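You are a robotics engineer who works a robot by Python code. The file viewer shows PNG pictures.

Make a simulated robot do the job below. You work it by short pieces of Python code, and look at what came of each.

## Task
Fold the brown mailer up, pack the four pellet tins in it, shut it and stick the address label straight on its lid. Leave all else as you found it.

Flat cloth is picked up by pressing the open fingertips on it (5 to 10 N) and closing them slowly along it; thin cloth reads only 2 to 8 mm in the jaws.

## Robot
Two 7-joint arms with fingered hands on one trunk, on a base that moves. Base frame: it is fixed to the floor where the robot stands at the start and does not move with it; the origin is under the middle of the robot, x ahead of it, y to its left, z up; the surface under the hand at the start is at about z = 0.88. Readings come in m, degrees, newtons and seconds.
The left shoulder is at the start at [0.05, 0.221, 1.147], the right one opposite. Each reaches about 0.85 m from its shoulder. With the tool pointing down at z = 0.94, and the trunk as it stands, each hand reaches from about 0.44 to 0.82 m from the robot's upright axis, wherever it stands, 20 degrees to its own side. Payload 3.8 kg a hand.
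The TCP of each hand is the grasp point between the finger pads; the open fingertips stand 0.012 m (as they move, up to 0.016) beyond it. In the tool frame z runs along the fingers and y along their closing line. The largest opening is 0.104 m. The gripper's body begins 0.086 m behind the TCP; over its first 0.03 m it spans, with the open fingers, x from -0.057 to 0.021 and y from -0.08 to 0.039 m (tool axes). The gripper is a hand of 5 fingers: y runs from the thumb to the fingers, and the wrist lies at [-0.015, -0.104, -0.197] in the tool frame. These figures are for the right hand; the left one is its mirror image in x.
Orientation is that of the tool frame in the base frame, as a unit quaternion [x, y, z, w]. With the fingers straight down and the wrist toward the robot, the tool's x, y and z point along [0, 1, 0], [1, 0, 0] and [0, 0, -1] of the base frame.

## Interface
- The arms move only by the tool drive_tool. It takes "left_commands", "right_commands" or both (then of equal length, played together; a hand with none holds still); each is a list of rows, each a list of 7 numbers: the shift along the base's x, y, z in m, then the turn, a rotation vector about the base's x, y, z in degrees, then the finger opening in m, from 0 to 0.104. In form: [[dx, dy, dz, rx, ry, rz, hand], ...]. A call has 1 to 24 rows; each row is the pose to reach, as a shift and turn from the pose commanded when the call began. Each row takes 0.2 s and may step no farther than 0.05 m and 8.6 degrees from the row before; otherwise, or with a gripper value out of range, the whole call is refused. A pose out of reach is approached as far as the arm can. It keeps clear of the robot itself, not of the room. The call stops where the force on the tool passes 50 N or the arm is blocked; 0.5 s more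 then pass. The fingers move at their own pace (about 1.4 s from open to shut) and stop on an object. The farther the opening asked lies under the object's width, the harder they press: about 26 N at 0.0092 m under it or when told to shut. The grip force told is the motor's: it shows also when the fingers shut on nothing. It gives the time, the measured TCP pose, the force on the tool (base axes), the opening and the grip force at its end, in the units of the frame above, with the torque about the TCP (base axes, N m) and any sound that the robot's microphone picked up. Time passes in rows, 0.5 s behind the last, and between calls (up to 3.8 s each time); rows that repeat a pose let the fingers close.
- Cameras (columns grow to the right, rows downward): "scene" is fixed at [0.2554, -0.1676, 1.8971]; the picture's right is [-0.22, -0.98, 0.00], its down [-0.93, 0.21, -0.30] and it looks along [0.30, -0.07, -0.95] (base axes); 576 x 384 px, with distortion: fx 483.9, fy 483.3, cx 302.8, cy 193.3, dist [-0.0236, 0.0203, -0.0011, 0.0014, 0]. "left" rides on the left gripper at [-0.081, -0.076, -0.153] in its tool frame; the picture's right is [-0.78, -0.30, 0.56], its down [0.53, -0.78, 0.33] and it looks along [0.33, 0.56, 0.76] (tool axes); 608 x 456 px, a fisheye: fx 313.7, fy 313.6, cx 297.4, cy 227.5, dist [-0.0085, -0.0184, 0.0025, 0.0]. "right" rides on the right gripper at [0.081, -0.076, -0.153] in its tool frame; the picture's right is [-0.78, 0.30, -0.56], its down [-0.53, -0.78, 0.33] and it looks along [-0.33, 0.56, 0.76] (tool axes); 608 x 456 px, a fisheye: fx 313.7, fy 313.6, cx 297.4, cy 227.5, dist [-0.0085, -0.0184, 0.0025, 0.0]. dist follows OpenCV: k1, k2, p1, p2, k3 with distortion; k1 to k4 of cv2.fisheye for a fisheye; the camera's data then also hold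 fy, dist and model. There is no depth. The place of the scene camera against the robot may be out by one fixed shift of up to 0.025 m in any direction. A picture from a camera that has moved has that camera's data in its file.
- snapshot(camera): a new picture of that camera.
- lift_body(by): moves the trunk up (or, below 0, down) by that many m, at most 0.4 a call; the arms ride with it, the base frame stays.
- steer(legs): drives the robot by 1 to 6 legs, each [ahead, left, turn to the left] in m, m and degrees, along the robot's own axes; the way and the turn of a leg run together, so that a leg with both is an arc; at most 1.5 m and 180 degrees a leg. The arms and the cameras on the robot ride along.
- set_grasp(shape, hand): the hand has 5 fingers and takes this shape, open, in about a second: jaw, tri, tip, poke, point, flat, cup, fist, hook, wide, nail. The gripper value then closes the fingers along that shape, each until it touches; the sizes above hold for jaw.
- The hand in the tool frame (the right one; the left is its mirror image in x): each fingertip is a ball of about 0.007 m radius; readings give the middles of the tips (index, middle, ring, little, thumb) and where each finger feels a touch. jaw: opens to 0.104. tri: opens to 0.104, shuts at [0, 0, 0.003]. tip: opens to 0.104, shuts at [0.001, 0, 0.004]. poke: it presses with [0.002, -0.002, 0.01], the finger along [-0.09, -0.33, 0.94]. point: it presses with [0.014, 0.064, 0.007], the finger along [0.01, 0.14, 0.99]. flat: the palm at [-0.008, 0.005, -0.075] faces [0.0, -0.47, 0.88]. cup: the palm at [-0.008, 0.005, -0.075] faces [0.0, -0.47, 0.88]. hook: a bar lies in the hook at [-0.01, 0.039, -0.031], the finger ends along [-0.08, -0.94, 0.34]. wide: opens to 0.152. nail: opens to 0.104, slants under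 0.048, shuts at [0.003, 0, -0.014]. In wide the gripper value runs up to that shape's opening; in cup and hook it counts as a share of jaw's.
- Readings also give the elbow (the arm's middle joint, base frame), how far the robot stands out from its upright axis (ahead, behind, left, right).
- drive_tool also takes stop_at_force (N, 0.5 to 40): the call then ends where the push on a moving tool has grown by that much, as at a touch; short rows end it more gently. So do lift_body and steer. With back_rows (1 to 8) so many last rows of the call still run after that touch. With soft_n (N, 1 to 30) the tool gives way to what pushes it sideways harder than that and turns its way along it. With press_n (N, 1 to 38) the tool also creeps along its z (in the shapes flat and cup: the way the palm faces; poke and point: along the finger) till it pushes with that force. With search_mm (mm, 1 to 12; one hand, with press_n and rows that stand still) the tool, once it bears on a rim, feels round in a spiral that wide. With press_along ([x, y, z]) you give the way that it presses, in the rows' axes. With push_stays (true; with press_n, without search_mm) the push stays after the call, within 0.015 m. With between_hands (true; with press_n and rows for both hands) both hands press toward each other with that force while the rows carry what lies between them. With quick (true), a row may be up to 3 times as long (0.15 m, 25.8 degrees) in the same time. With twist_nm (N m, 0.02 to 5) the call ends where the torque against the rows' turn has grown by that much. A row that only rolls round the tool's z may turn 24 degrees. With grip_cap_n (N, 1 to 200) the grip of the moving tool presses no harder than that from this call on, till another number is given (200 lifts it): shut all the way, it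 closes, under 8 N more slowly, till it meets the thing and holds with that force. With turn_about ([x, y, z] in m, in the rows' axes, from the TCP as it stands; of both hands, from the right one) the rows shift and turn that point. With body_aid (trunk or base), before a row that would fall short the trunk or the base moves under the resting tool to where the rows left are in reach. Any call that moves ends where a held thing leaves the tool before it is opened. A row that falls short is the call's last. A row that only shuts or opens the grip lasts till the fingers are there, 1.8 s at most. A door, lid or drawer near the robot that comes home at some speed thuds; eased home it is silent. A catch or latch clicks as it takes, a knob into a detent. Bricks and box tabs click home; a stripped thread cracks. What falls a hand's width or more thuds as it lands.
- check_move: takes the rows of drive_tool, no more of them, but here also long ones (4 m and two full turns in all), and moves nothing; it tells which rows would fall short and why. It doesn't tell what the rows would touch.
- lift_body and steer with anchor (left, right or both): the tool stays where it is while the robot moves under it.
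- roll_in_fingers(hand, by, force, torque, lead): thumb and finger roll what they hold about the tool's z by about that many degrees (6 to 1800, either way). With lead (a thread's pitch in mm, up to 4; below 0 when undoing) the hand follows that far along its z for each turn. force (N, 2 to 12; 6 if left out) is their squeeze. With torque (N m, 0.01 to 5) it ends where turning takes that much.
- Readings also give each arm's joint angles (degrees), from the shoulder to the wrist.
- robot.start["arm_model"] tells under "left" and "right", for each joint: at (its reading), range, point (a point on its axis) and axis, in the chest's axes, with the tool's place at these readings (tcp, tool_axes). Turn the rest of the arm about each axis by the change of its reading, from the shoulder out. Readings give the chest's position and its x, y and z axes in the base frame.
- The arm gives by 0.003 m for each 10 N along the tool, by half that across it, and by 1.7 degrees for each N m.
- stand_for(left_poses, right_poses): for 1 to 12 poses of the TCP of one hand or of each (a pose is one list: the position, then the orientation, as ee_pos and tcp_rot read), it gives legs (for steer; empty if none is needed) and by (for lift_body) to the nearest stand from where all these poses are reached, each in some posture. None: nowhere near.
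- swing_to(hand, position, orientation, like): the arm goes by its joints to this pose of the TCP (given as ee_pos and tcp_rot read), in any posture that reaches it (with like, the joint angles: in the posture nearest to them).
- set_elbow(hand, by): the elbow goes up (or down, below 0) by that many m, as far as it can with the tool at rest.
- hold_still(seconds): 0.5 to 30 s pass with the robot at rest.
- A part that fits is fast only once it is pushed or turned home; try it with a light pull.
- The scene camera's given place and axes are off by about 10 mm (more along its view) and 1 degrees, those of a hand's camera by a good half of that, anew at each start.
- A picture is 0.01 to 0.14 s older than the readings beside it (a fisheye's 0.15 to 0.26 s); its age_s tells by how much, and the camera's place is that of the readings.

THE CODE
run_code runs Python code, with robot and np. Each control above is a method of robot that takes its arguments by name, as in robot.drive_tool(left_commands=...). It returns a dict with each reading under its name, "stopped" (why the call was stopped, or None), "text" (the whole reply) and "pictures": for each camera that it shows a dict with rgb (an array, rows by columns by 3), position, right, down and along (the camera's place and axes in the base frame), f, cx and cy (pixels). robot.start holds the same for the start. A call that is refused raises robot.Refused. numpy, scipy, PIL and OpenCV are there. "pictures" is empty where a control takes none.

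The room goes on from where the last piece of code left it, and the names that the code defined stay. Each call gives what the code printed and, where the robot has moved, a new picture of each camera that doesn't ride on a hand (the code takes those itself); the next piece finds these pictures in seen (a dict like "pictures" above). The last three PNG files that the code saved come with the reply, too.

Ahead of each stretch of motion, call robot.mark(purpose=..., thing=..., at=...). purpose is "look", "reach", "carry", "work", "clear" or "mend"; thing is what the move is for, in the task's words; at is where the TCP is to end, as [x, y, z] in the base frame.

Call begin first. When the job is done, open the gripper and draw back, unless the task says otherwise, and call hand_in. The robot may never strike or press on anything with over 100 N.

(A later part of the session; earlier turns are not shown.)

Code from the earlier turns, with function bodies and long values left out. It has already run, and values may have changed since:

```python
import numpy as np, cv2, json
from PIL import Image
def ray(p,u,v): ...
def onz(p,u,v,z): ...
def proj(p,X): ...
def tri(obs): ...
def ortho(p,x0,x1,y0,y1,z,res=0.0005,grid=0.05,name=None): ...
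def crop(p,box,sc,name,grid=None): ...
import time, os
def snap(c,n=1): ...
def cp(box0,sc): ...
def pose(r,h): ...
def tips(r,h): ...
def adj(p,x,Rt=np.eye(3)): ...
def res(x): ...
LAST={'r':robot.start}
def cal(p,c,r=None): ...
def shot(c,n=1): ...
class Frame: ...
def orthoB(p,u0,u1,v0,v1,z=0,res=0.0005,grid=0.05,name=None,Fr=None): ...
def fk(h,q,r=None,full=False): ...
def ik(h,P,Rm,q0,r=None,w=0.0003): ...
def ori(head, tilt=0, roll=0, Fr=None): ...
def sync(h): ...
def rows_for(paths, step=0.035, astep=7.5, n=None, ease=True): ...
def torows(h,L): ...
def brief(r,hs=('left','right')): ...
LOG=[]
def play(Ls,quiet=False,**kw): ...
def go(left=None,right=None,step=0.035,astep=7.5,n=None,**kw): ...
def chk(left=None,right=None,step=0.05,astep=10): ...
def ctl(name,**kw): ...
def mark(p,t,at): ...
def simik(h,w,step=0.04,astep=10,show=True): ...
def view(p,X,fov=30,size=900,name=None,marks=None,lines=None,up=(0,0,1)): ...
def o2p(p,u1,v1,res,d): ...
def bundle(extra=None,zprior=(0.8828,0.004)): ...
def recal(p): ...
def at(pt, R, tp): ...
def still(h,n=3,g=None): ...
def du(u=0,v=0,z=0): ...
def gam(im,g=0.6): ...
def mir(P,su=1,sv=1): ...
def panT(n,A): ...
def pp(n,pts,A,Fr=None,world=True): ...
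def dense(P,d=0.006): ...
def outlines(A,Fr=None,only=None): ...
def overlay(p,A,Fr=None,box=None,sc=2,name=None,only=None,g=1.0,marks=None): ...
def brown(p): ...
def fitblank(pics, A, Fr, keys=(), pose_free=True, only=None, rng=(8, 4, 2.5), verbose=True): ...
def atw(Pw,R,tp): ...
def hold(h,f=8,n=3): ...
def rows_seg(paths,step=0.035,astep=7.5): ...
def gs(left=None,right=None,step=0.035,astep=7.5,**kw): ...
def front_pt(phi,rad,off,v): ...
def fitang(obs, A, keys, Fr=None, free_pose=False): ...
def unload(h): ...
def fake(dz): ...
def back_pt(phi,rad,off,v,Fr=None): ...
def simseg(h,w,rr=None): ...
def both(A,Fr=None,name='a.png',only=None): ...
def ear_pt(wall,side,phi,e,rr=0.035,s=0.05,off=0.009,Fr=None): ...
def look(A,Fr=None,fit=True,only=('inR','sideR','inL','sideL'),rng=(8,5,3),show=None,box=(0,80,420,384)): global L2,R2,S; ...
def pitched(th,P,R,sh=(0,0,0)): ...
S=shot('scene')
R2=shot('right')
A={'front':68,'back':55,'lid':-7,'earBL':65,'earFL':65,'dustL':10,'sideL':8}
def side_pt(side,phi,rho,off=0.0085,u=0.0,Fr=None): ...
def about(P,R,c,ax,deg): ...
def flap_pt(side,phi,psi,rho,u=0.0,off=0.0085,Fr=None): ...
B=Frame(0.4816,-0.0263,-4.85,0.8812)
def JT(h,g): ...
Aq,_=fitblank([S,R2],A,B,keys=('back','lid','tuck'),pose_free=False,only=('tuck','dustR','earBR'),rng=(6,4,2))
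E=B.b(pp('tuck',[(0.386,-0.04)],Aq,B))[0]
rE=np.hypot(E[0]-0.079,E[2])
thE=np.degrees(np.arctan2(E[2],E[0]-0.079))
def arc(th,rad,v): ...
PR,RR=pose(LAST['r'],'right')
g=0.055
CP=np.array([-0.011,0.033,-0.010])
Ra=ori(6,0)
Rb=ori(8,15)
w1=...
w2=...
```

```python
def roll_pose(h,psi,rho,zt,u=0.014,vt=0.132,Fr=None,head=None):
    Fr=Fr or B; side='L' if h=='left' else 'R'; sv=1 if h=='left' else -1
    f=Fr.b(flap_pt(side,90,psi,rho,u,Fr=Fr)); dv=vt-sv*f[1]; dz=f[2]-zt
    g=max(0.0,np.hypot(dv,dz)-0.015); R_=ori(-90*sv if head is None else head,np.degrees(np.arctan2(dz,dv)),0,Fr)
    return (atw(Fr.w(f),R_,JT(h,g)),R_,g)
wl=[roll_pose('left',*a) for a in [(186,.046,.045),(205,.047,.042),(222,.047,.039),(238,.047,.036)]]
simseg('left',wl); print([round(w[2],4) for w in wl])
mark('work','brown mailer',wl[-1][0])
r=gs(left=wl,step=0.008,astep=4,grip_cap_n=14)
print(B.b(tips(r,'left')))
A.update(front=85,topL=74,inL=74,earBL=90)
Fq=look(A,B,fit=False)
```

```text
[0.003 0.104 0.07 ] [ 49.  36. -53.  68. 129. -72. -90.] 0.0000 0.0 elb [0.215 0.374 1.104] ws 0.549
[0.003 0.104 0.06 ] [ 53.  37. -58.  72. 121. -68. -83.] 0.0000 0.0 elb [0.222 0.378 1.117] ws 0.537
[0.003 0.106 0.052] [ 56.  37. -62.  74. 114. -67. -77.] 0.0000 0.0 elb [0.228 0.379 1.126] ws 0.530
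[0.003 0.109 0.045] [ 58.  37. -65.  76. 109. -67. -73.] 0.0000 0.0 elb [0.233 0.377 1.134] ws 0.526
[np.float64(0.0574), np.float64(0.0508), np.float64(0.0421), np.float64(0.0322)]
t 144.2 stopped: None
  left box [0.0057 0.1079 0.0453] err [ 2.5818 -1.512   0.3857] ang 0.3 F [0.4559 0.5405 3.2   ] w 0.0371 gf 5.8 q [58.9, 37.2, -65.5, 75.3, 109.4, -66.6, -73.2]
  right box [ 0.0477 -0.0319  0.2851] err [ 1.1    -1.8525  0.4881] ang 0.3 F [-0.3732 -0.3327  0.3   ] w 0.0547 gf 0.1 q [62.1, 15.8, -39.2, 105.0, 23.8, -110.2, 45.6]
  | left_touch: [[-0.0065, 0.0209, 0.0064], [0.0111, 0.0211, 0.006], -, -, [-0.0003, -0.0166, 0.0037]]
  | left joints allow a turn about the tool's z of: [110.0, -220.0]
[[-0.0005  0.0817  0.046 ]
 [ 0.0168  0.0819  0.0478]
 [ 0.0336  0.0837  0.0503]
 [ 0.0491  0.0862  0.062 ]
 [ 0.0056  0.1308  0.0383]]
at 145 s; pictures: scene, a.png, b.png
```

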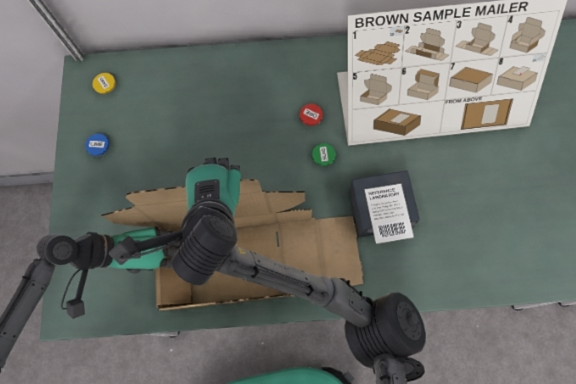

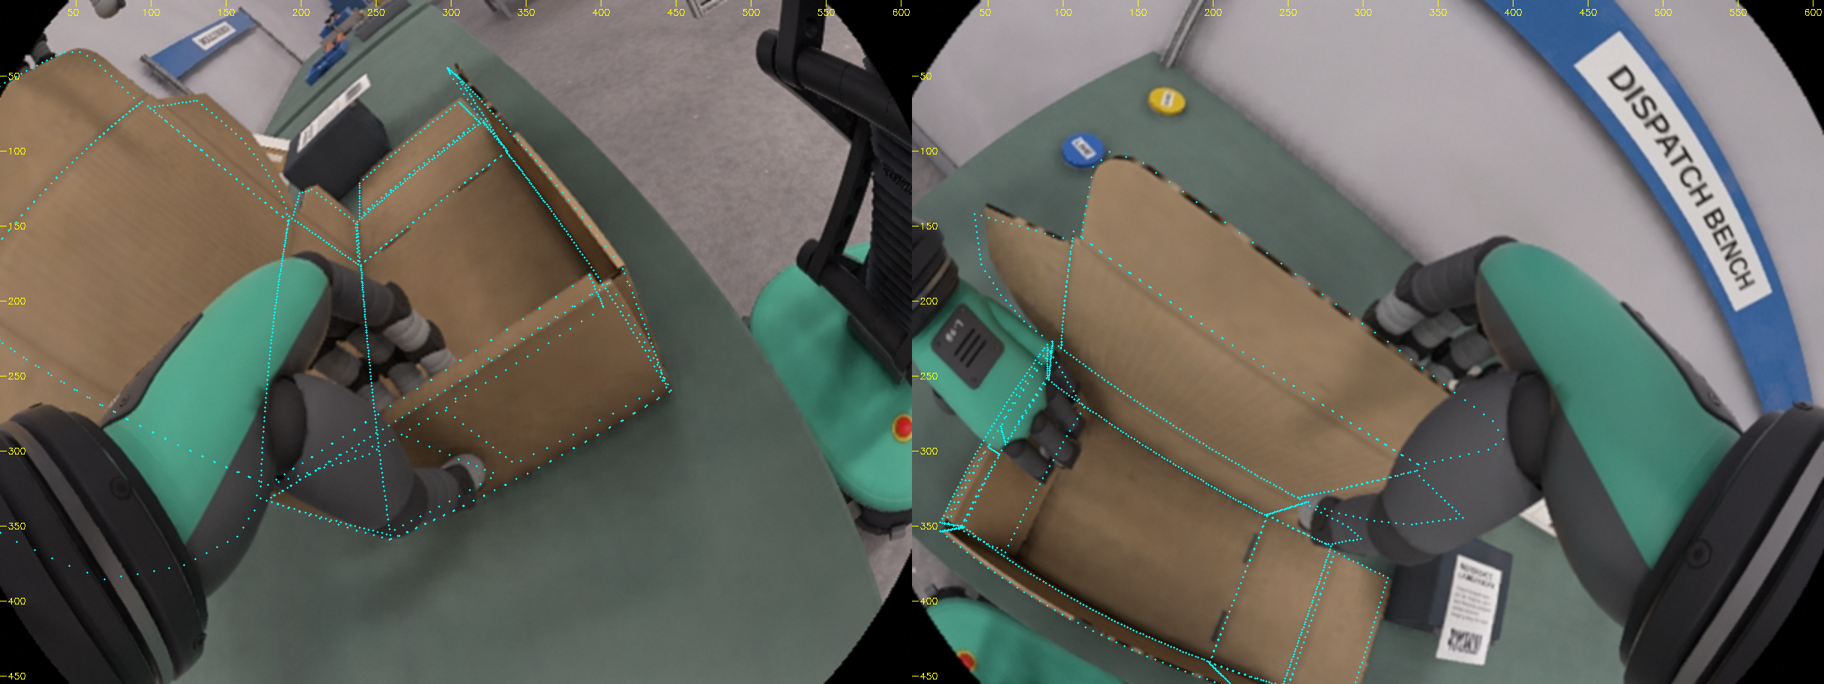

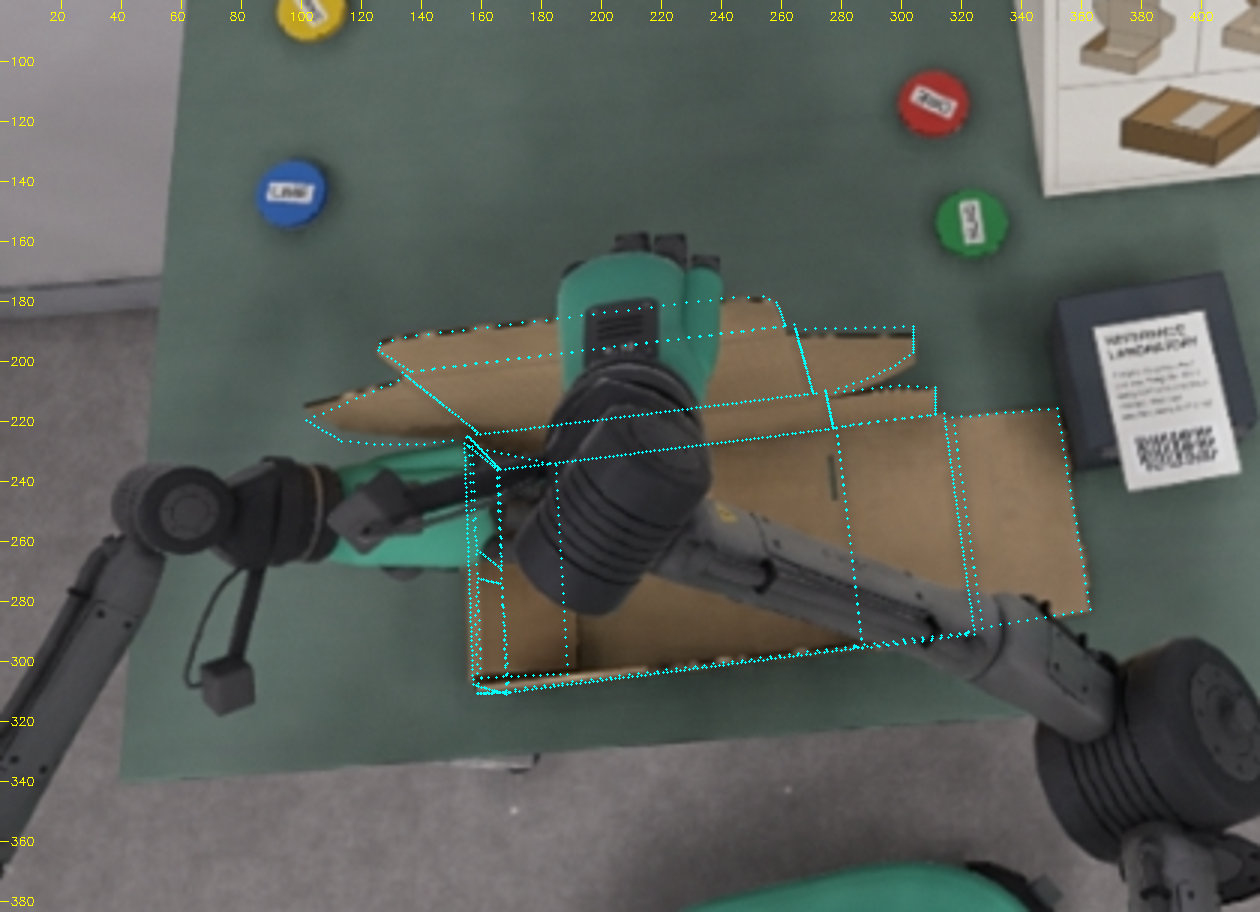

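```python
wl=[roll_pose('left',*a) for a in [(250,.047,.034),(261,.047,.032),(270,.047,.031)]]
wl[-1]=(wl[-1][0],wl[-1][1],0.003); wl+= [(wl[-1][0],wl[-1][1],0.0)]*2
print([round(w[2],4) for w in wl],B.b(wl[-1][0]))
mark('work','brown mailer',wl[-1][0])
r=gs(left=wl,step=0.004,astep=3,grip_cap_n=16)
print(B.b(tips(r,'left')))
A.update(front=86,topL=90,inL=90,earBL=90)
Fq=look(A,B,fit=False)
```

```text
[np.float64(0.0237), np.float64(0.0153), 0.003, 0.0, 0.0] [0.003  0.1201 0.0358]
t 146.4 stopped: None
  left box [0.0052 0.117  0.0409] err [ 1.9568 -3.3143  5.1402] ang 0.5 F [ 0.2235 -4.999   8.9   ] w 0.0233 gf 16.0 q [62.6, 36.7, -69.6, 77.3, 101.6, -67.7, -66.2]
  right box [ 0.0468 -0.0317  0.2847] err [ 0.3    -1.5525  0.0881] ang 0.3 F [0.6468 0.657  0.1   ] w 0.0547 gf 0.2 q [62.1, 15.8, -39.2, 105.0, 23.8, -110.2, 45.6]
  | left_mean force: [-0.43, -3.97, 8.77]
  | left_touch: [[-0.0047, 0.0132, 0.0047], [0.0106, 0.0135, 0.0039], [0.0278, 0.0128, 0.0014], -, [0.0, -0.0082, 0.0023]]
  | right_mean force: [0.62, 0.19, -0.09]
  | left joints allow a turn about the tool's z of: [110.0, -220.0]
[[0.0001 0.0994 0.0388]
 [0.0159 0.0985 0.0382]
 [0.0335 0.0983 0.0418]
 [0.0481 0.1013 0.0537]
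 [0.0055 0.1298 0.0386]]
at 146 s; pictures: scene, a.png, b.png
```

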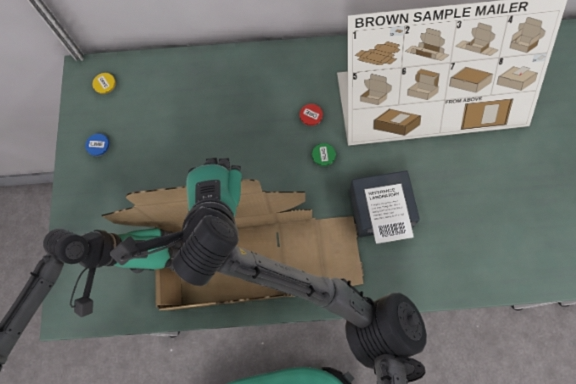

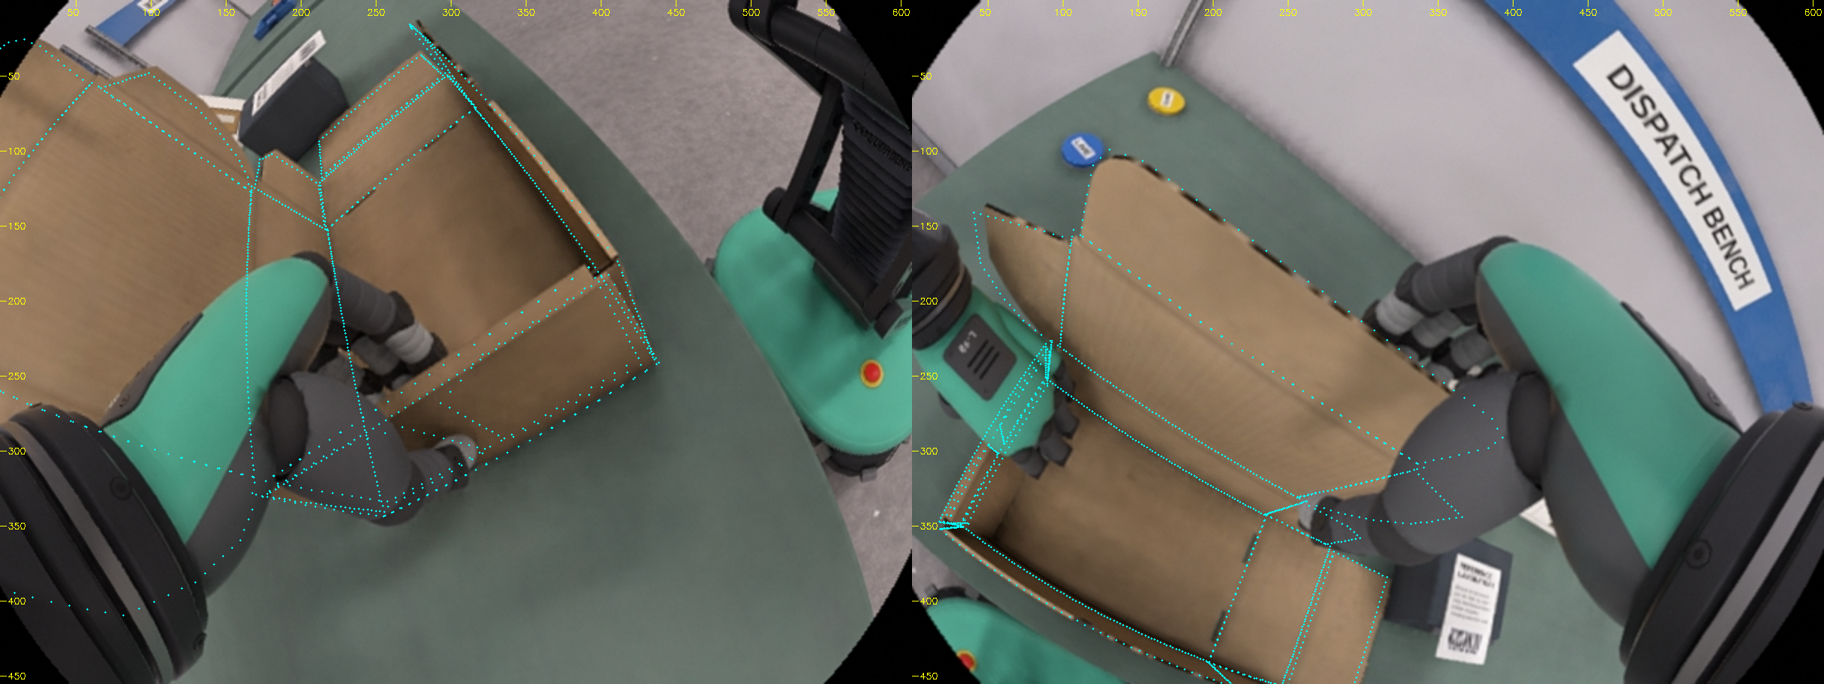

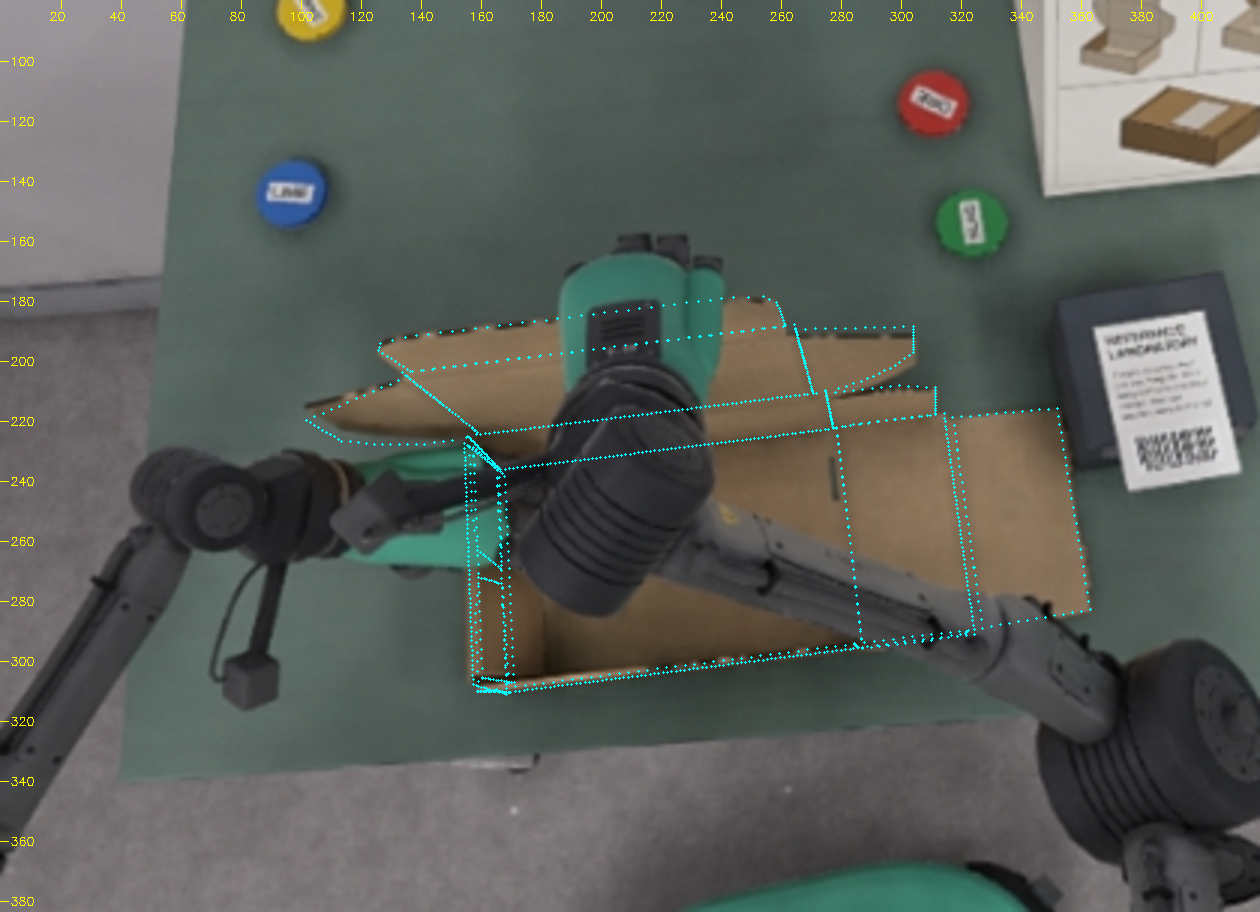

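```python
L2=shot('left',3); R2=shot('right',3); S=shot('scene',3)
V1=view(L2,B.w(-0.06,0.115,0.06),fov=28,size=700); V2=view(R2,B.w(-0.02,0.1,0.04),fov=32,size=700); V3=view(S,B.w(-0.04,0.1,0.04),fov=8,size=700,up=(1,0,0))
A.update(topL=81,inL=81)
Image.fromarray(np.hstack([gam(V['rgb'],0.7) for V in (V1,V2,V3)])).save('a.png')
Image.fromarray(np.hstack([overlay(V,A,B,sc=1,only=['inL','topL','sideL','front'],g=0.7) for V in (V1,V2,V3)])).save('b.png')
print(LAST['r']['text'])
```

```text
t: 146.4
left_ee_pos: [0.4967, 0.0898, 0.9221]
left_tcp_rot: [0.999, -0.045, 0.0, 0.014]
left_wrist_force: [-0.2, -5.0, 8.9]
left_mean force: [-0.43, -3.97, 8.77]
left_torque: [-0.11, -0.02, -0.04]
left_gripper_width: 0.0233
left_gripper_force: 16.0
left_shape: jaw
left_fingertips: [[-0.005, 0.0175, 0.0026], [0.0108, 0.0183, 0.0032], [0.0284, 0.0185, -0.0003], [0.043, 0.0158, -0.0123], [0.0002, -0.0129, 0.0019]]
left_touch: [[-0.0047, 0.0132, 0.0047], [0.0106, 0.0135, 0.0039], [0.0278, 0.0128, 0.0014], -, [0.0, -0.0082, 0.0023]]
left_joint angles: [62.6, 36.7, -69.6, 77.3, 101.6, -67.7, -66.2]
left_elbow: [0.2456, 0.3724, 1.1467]
right_ee_pos: [0.5256, -0.0618, 1.1659]
right_tcp_rot: [0.725, 0.687, 0.023, 0.024]
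right_wrist_force: [0.7, 0.6, 0.1]
right_mean force: [0.62, 0.19, -0.09]
right_torque: [0.02, 0.02, -0.02]
right_gripper_width: 0.0547
right_gripper_force: 0.2
right_shape: jaw
right_fingertips: [[0.0059, 0.034, 0.0039], [-0.0113, 0.0341, 0.0041], [-0.0285, 0.0353, 0.0006], [-0.042, 0.037, -0.0124], [0.0002, -0.0359, 0.0031]]
right_joint angles: [62.1, 15.8, -39.2, 105.0, 23.8, -110.2, 45.6]
right_elbow: [0.2802, -0.2809, 1.14]
left joints allow a turn about the tool's z of: [110.0, -220.0]
trunk travel left (down, up): [-0.335, 0.121]
robot x, y, heading: [-0.0003, -0.0047, -0.2]
stands out: [0.59, 0.316, 0.449, 0.352]
chest position: [-0.0178, -0.0004, 1.2639]
chest axes: [[0.9992, -0.0002, -0.0395], [0.0002, 1.0, 0.0006], [0.0395, -0.0006, 0.9992]]
at 146 s; pictures: none, as the robot has not moved
```

View a.png

```text
The path a.png is not an absolute path, it should start with `/`. Maybe you meant /a.png?
```

```python
print(os.getcwd())
Image.fromarray(np.hstack([gam(V['rgb'],0.7) for V in (V1,V2,V3)])).save('z1.png')
Image.fromarray(np.hstack([overlay(V,A,B,sc=1,only=['inL','topL','sideL','front'],g=0.7) for V in (V1,V2,V3)])).save('z2.png')
```

```text
/workdir/runs/start0
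at 146 s; pictures: none, as the robot has not moved
```

View /workdir/runs/start0/z1.png

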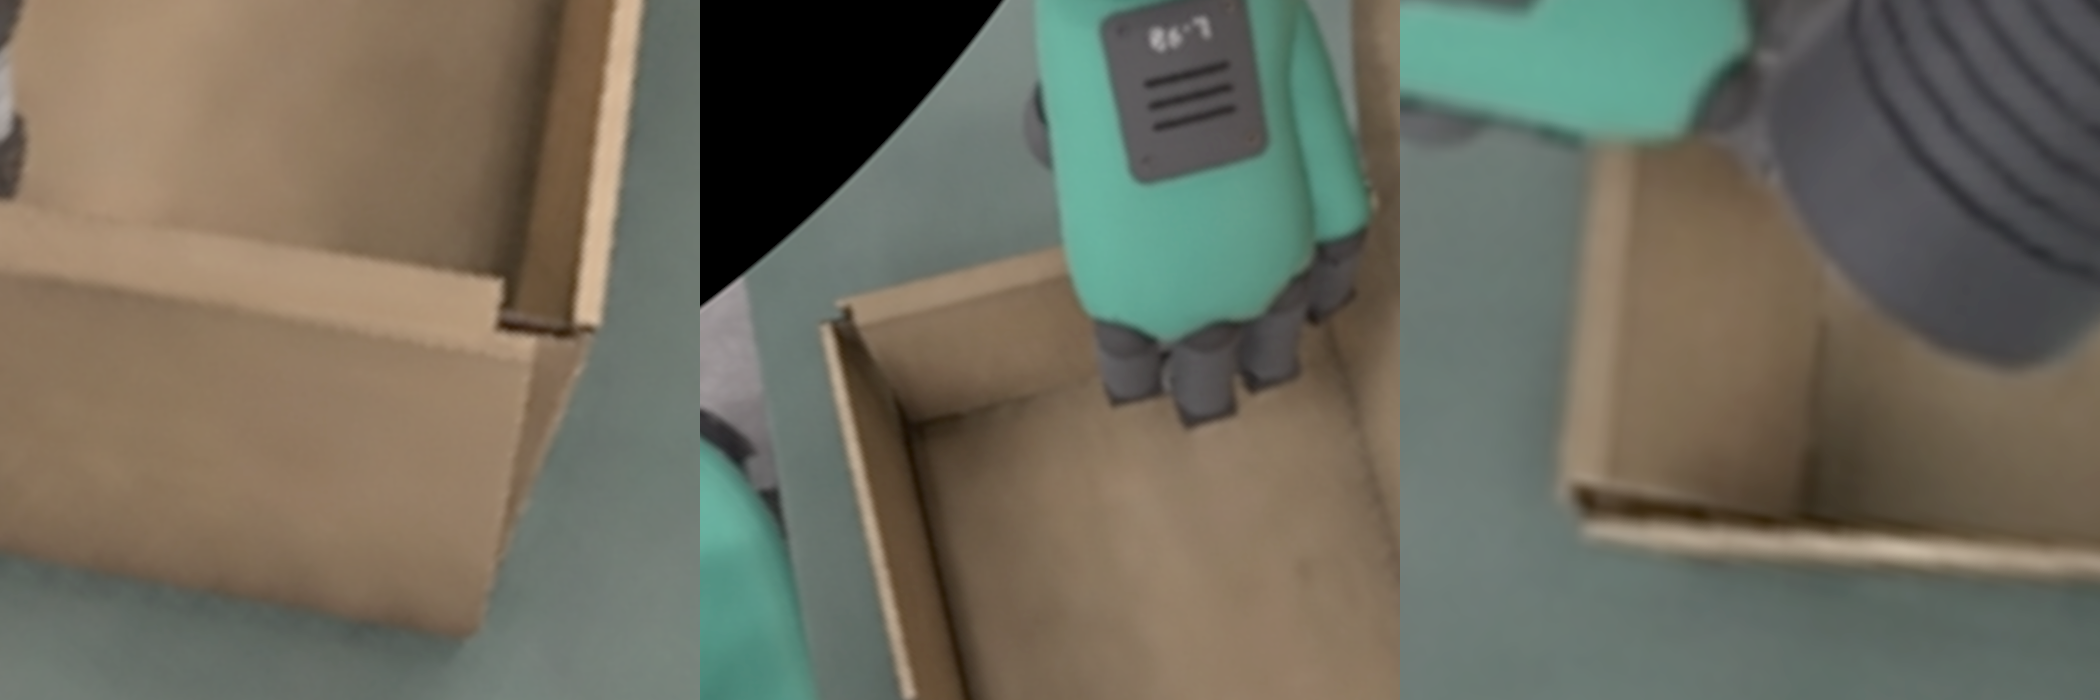

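View /workdir/runs/start0/z2.png

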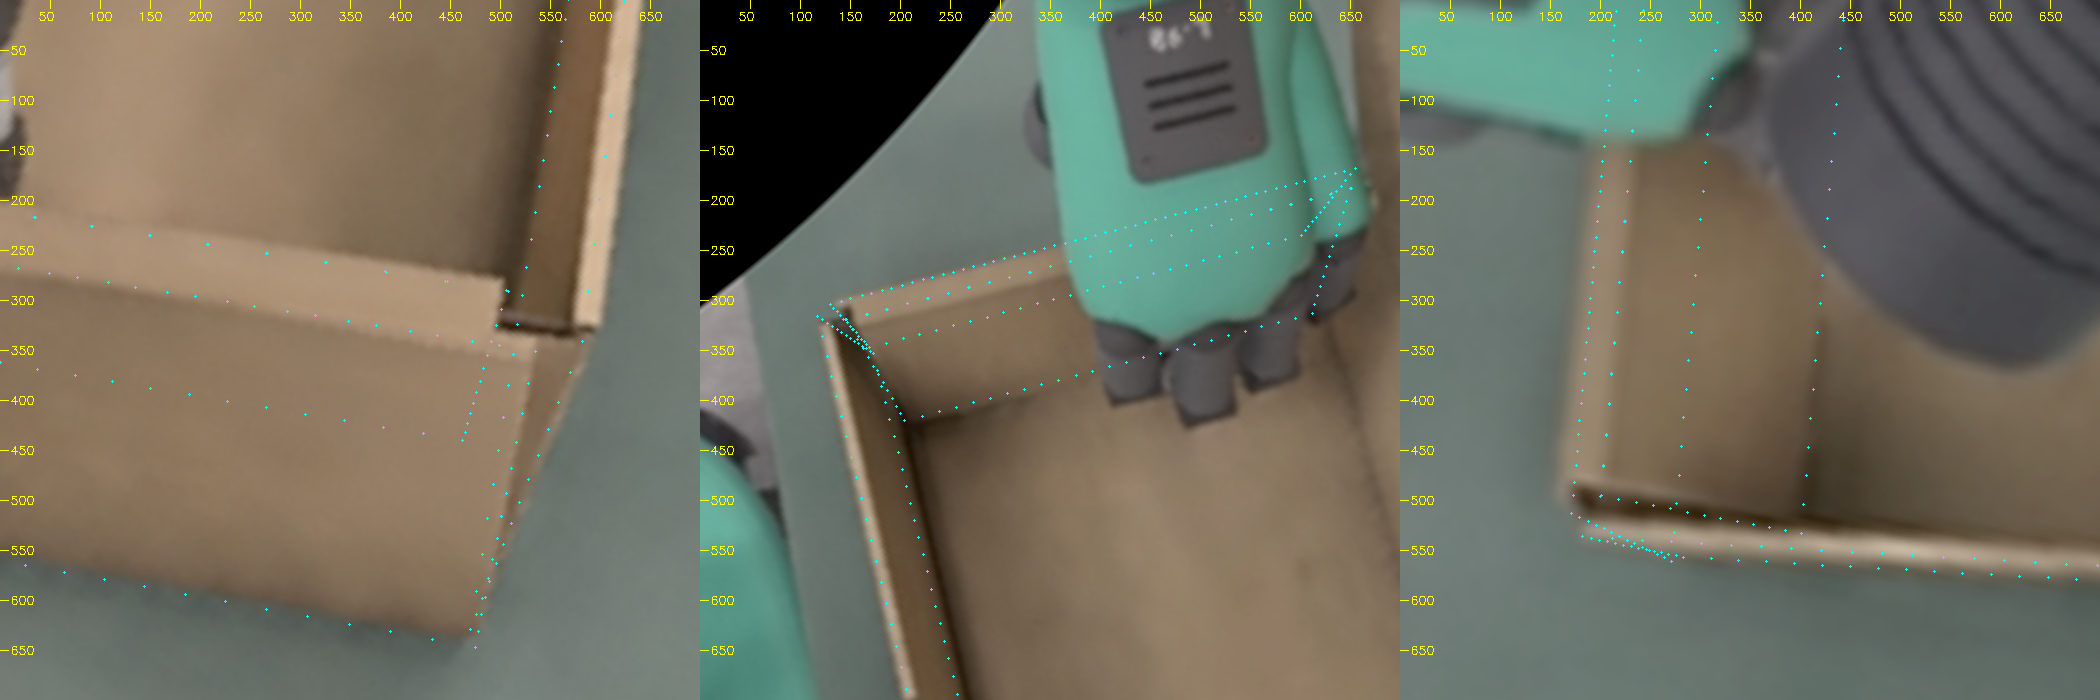

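```python
TH=B.w(0.0035,0.1305,0.0380)
wl=[]
for tl,gg in [(4,0.02),(8,0.014),(11,0.010),(11,0.009),(11,0.009)]:
    R_=ori(-90,tl); wl.append((atw(TH,R_,[0,-0.004-gg/2,0.002]),R_,0.0))
print([B.b(w[0]).round(4) for w in wl])
mark('work','brown mailer',wl[-1][0])
r=gs(left=wl,step=0.004,astep=3,grip_cap_n=24)
print(B.b(tips(r,'left')))
def zoom(specs,name='z1.png',g=0.7,A_=None,only=None,size=640):
    Vs=[view(p,X,fov=f,size=size,up=((1,0,0) if p is S else (0,0,1))) for p,X,f in specs]
    Image.fromarray(np.hstack([(overlay(V,A_,B,sc=1,only=only,g=g) if A_ else gam(V['rgb'],g)) for V in Vs])).save(name); return Vs
snap('scene'); S=shot('scene',2); L2=shot('left',2); R2=shot('right',2)
zoom([(L2,B.w(-0.04,0.115,0.05),40),(R2,B.w(-0.02,0.1,0.04),32),(S,B.w(-0.02,0.1,0.04),12)]);
```

```text
[array([0.0035, 0.1167, 0.041 ]), array([0.0035, 0.1199, 0.0415]), array([0.0035, 0.122 , 0.0417]), array([0.0035, 0.1225, 0.0416]), array([0.0035, 0.1225, 0.0416])]
t 148.8 stopped: None
  left box [0.0047 0.1224 0.0404] err [ 1.1523 -0.2031 -1.1851] ang 0.6 F [-0.6486  0.5471 -0.8   ] w 0.0124 gf 24.8 q [58.0, 38.0, -64.3, 74.5, 109.6, -68.0, -75.2]
  right box [ 0.0483 -0.0312  0.2848] err [ 1.8    -1.2525  0.1881] ang 0.3 F [ 0.3563  0.532  -0.2   ] w 0.0547 gf 0.0 q [62.1, 15.8, -39.2, 105.0, 23.8, -110.2, 45.6]
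  | left_touch: [[-0.0054, 0.008, 0.0018], [0.0115, 0.0069, 0.0016], -, [0.0423, 0.0086, -0.0136], [0.0005, -0.0024, 0.0012]]
  | left joints allow a turn about the tool's z of: [110.0, -220.0]
[[-0.0005  0.1104  0.0392]
 [ 0.016   0.1099  0.0399]
 [ 0.0323  0.1089  0.0434]
 [ 0.047   0.1105  0.0555]
 [ 0.0042  0.1294  0.0382]]
at 149 s; pictures: scene, z1.png
```

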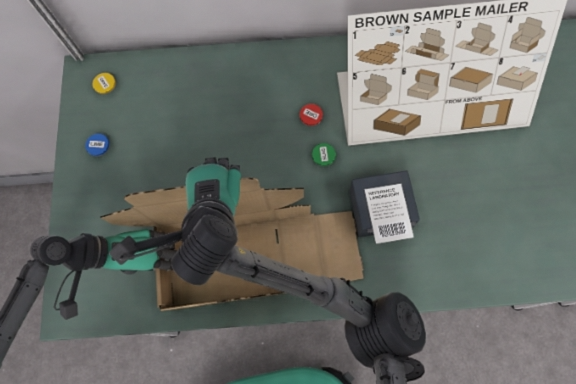

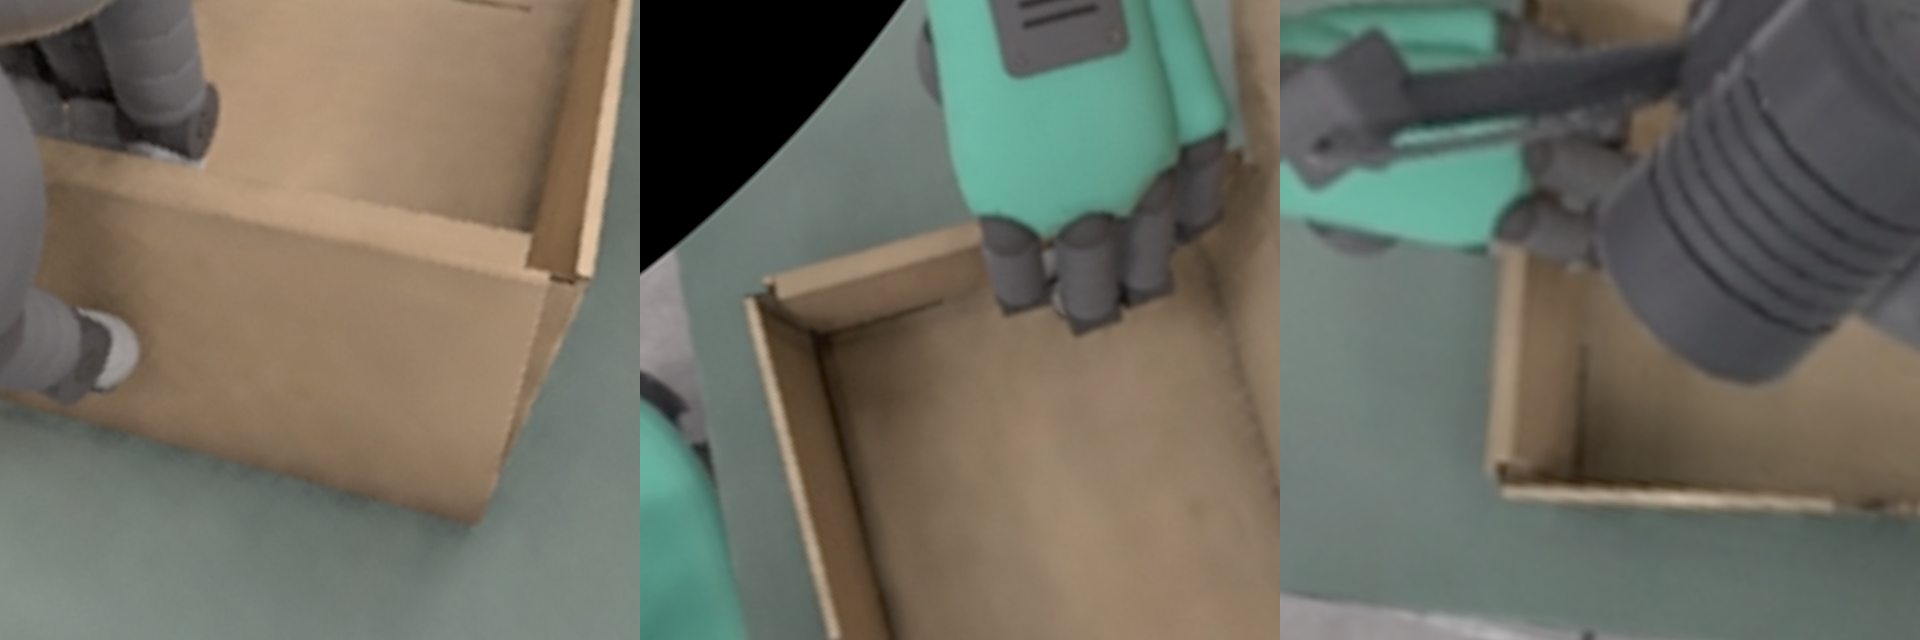

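```python
PL,RL_=pose(LAST['r'],'left')
TH=tips(LAST['r'],'left')[4]-np.array([0,0,0.004])
wl=[]
for tl in (7,3,-1,-3,-3):
    R_=ori(-90,tl); wl.append((atw(TH,R_,np.array(LAST['r']['left_fingertips'][4])),R_,0.0))
print([B.b(w[0]).round(4) for w in wl])
mark('work','brown mailer',wl[-1][0])
r=gs(left=wl,step=0.004,astep=4.1)
print(B.b(tips(r,'left')))
snap('scene'); S=shot('scene',2); L2=shot('left',2); R2=shot('right',2)
zoom([(L2,B.w(-0.04,0.115,0.05),40),(R2,B.w(-0.02,0.1,0.04),32),(S,B.w(-0.02,0.1,0.04),12)]);
```

```text
[array([0.0047, 0.1223, 0.0359]), array([0.0047, 0.1222, 0.0354]), array([0.0047, 0.1221, 0.0349]), array([0.0047, 0.1221, 0.0347]), array([0.0047, 0.1221, 0.0347])]
t 150.2 stopped: None
  left box [0.006  0.1203 0.0398] err [ 1.1582 -1.8695  5.1206] ang 0.6 F [-0.596  -1.2549  9.6   ] w 0.0114 gf 23.8 q [65.1, 36.0, -72.3, 77.3, 99.0, -68.7, -63.4]
  right box [ 0.0469 -0.031   0.2856] err [ 0.4    -0.9525  0.9881] ang 0.3 F [ 0.1655  0.4155 -0.3   ] w 0.0547 gf 0.0 q [62.1, 15.8, -39.2, 105.0, 23.8, -110.2, 45.6]
  | left_touch: [[-0.0072, 0.0065, 0.0035], [0.0113, 0.0061, 0.0021], -, -, [0.0007, -0.0032, 0.0007]]
  | left joints allow a turn about the tool's z of: [110.0, -220.0]
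[[-0.0015  0.1095  0.0365]
 [ 0.0168  0.109   0.0377]
 [ 0.0325  0.1068  0.0411]
 [ 0.049   0.1083  0.0525]
 [ 0.0064  0.1281  0.0389]]
at 150 s; pictures: scene, z1.png
```

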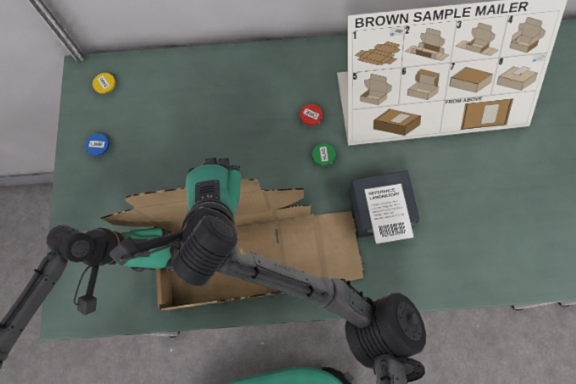

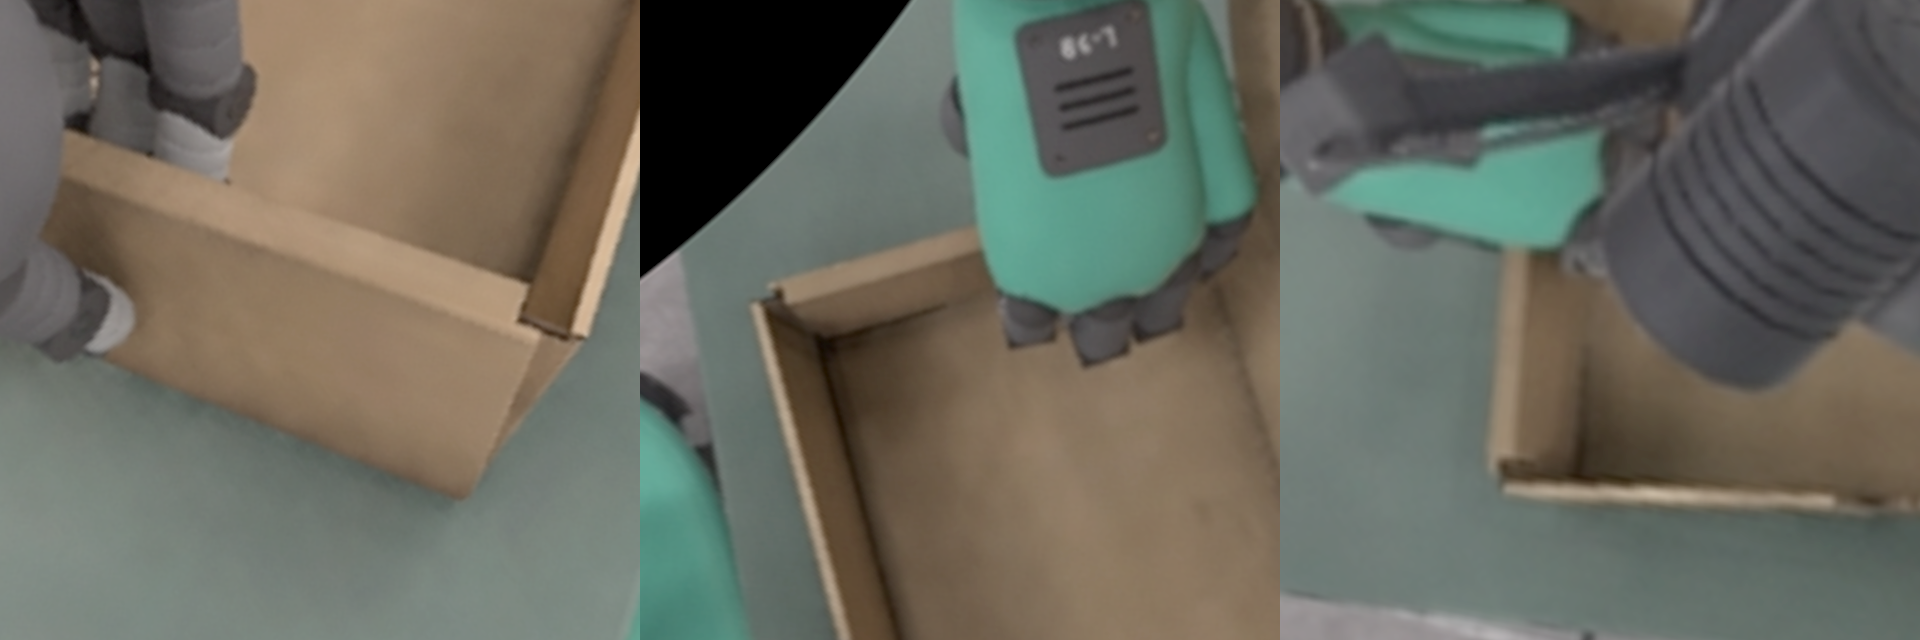

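```python
for r_ in LOG[-3:]:
    print([k for k in r_.keys() if k not in LOG[0].keys()]); print([l for l in r_['text'].split('\n') if 'sound' in l.lower() or 'click' in l.lower() or 'hear' in l.lower()])
print(LOG[-2]['text'])
print(set(k for r_ in LOG for k in r_.keys()))
A.update(front=86,topL=90,inL=90,back=86)
Fq=look(A,B,only=('inR','sideR','sideL','front'),rng=(8,5,3))
```

```text
['left_mean force', 'left_touch', 'right_mean force', "left joints allow a turn about the tool's z of"]
[]
['left_touch', "left joints allow a turn about the tool's z of"]
[]
['left_touch', "left joints allow a turn about the tool's z of"]
[]
t: 148.8
left_ee_pos: [0.4966, 0.0953, 0.9216]
left_tcp_rot: [0.995, -0.047, -0.004, 0.093]
left_wrist_force: [-0.6, 0.6, -0.8]
left_torque: [0.05, -0.01, -0.09]
left_gripper_width: 0.0124
left_gripper_force: 24.8
left_shape: jaw
left_fingertips: [[-0.005, 0.0117, 0.0034], [0.0115, 0.0121, 0.0028], [0.0278, 0.0136, -0.0005], [0.0425, 0.0141, -0.0127], [-0.0005, -0.0073, 0.0009]]
left_touch: [[-0.0054, 0.008, 0.0018], [0.0115, 0.0069, 0.0016], -, [0.0423, 0.0086, -0.0136], [0.0005, -0.0024, 0.0012]]
left_joint angles: [58.0, 38.0, -64.3, 74.5, 109.6, -68.0, -75.2]
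left_elbow: [0.2325, 0.3788, 1.1356]
right_ee_pos: [0.5271, -0.0615, 1.166]
right_tcp_rot: [0.725, 0.687, 0.023, 0.024]
right_wrist_force: [0.4, 0.5, -0.2]
right_torque: [-0.03, -0.01, -0.03]
right_gripper_width: 0.0547
right_gripper_force: 0.0
right_shape: jaw
right_fingertips: [[0.0059, 0.034, 0.0039], [-0.0113, 0.0341, 0.0041], [-0.0285, 0.0353, 0.0006], [-0.042, 0.037, -0.0124], [0.0002, -0.0359, 0.0031]]
right_joint angles: [62.1, 15.8, -39.2, 105.0, 23.8, -110.2, 45.6]
right_elbow: [0.2802, -0.2809, 1.14]
left joints allow a turn about the tool's z of: [110.0, -220.0]
trunk travel left (down, up): [-0.335, 0.121]
robot x, y, heading: [-0.0003, -0.0046, -0.2]
stands out: [0.591, 0.316, 0.457, 0.352]
chest position: [-0.0182, 0.0011, 1.2657]
chest axes: [[0.9992, 0.0, -0.0404], [0.0, 1.0, -0.0001], [0.0404, 0.0001, 0.9992]]
{'right_fingertips', 'right_wrist_force', "left joints allow a turn about the tool's z of", 'left_fingertips', 'left_still pressing with', 'right_tcp_rot', 'left_touch', 'stopped in row 5 (left hand)', 'left_ee_pos', 't', 'right_joint angles', 'robot x, y, heading', 'stopped in row 2 (left hand)', 'left_torque', 'left_joint angles', 'stands out', 'left_elbow', 'right_gripper_width', 'right_torque', 'trunk travel left (down, up)', "right joints allow a turn about the tool's z of", 'text', 'chest position', 'stopped in row 7 (right hand)', 'stopped in row 6 (right hand)', 'right_touch', 'left_gripper_width', 'right_mean force', 'right_elbow', 'right_shape', 'right_gripper_force', 'left_mean force', 'stopped', 'left_tcp_rot', 'right_ee_pos', 'left_gripper_force', 'right_still pressing with', 'left_wrist_force', 'pictures', 'left_shape', 'stopped in row 4 (left hand)', 'chest axes'}
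fit [ 0.4853 -0.0273  0.8812] -3.33 {} n 128 med 0.52
at 150 s; pictures: a.png, b.png
```

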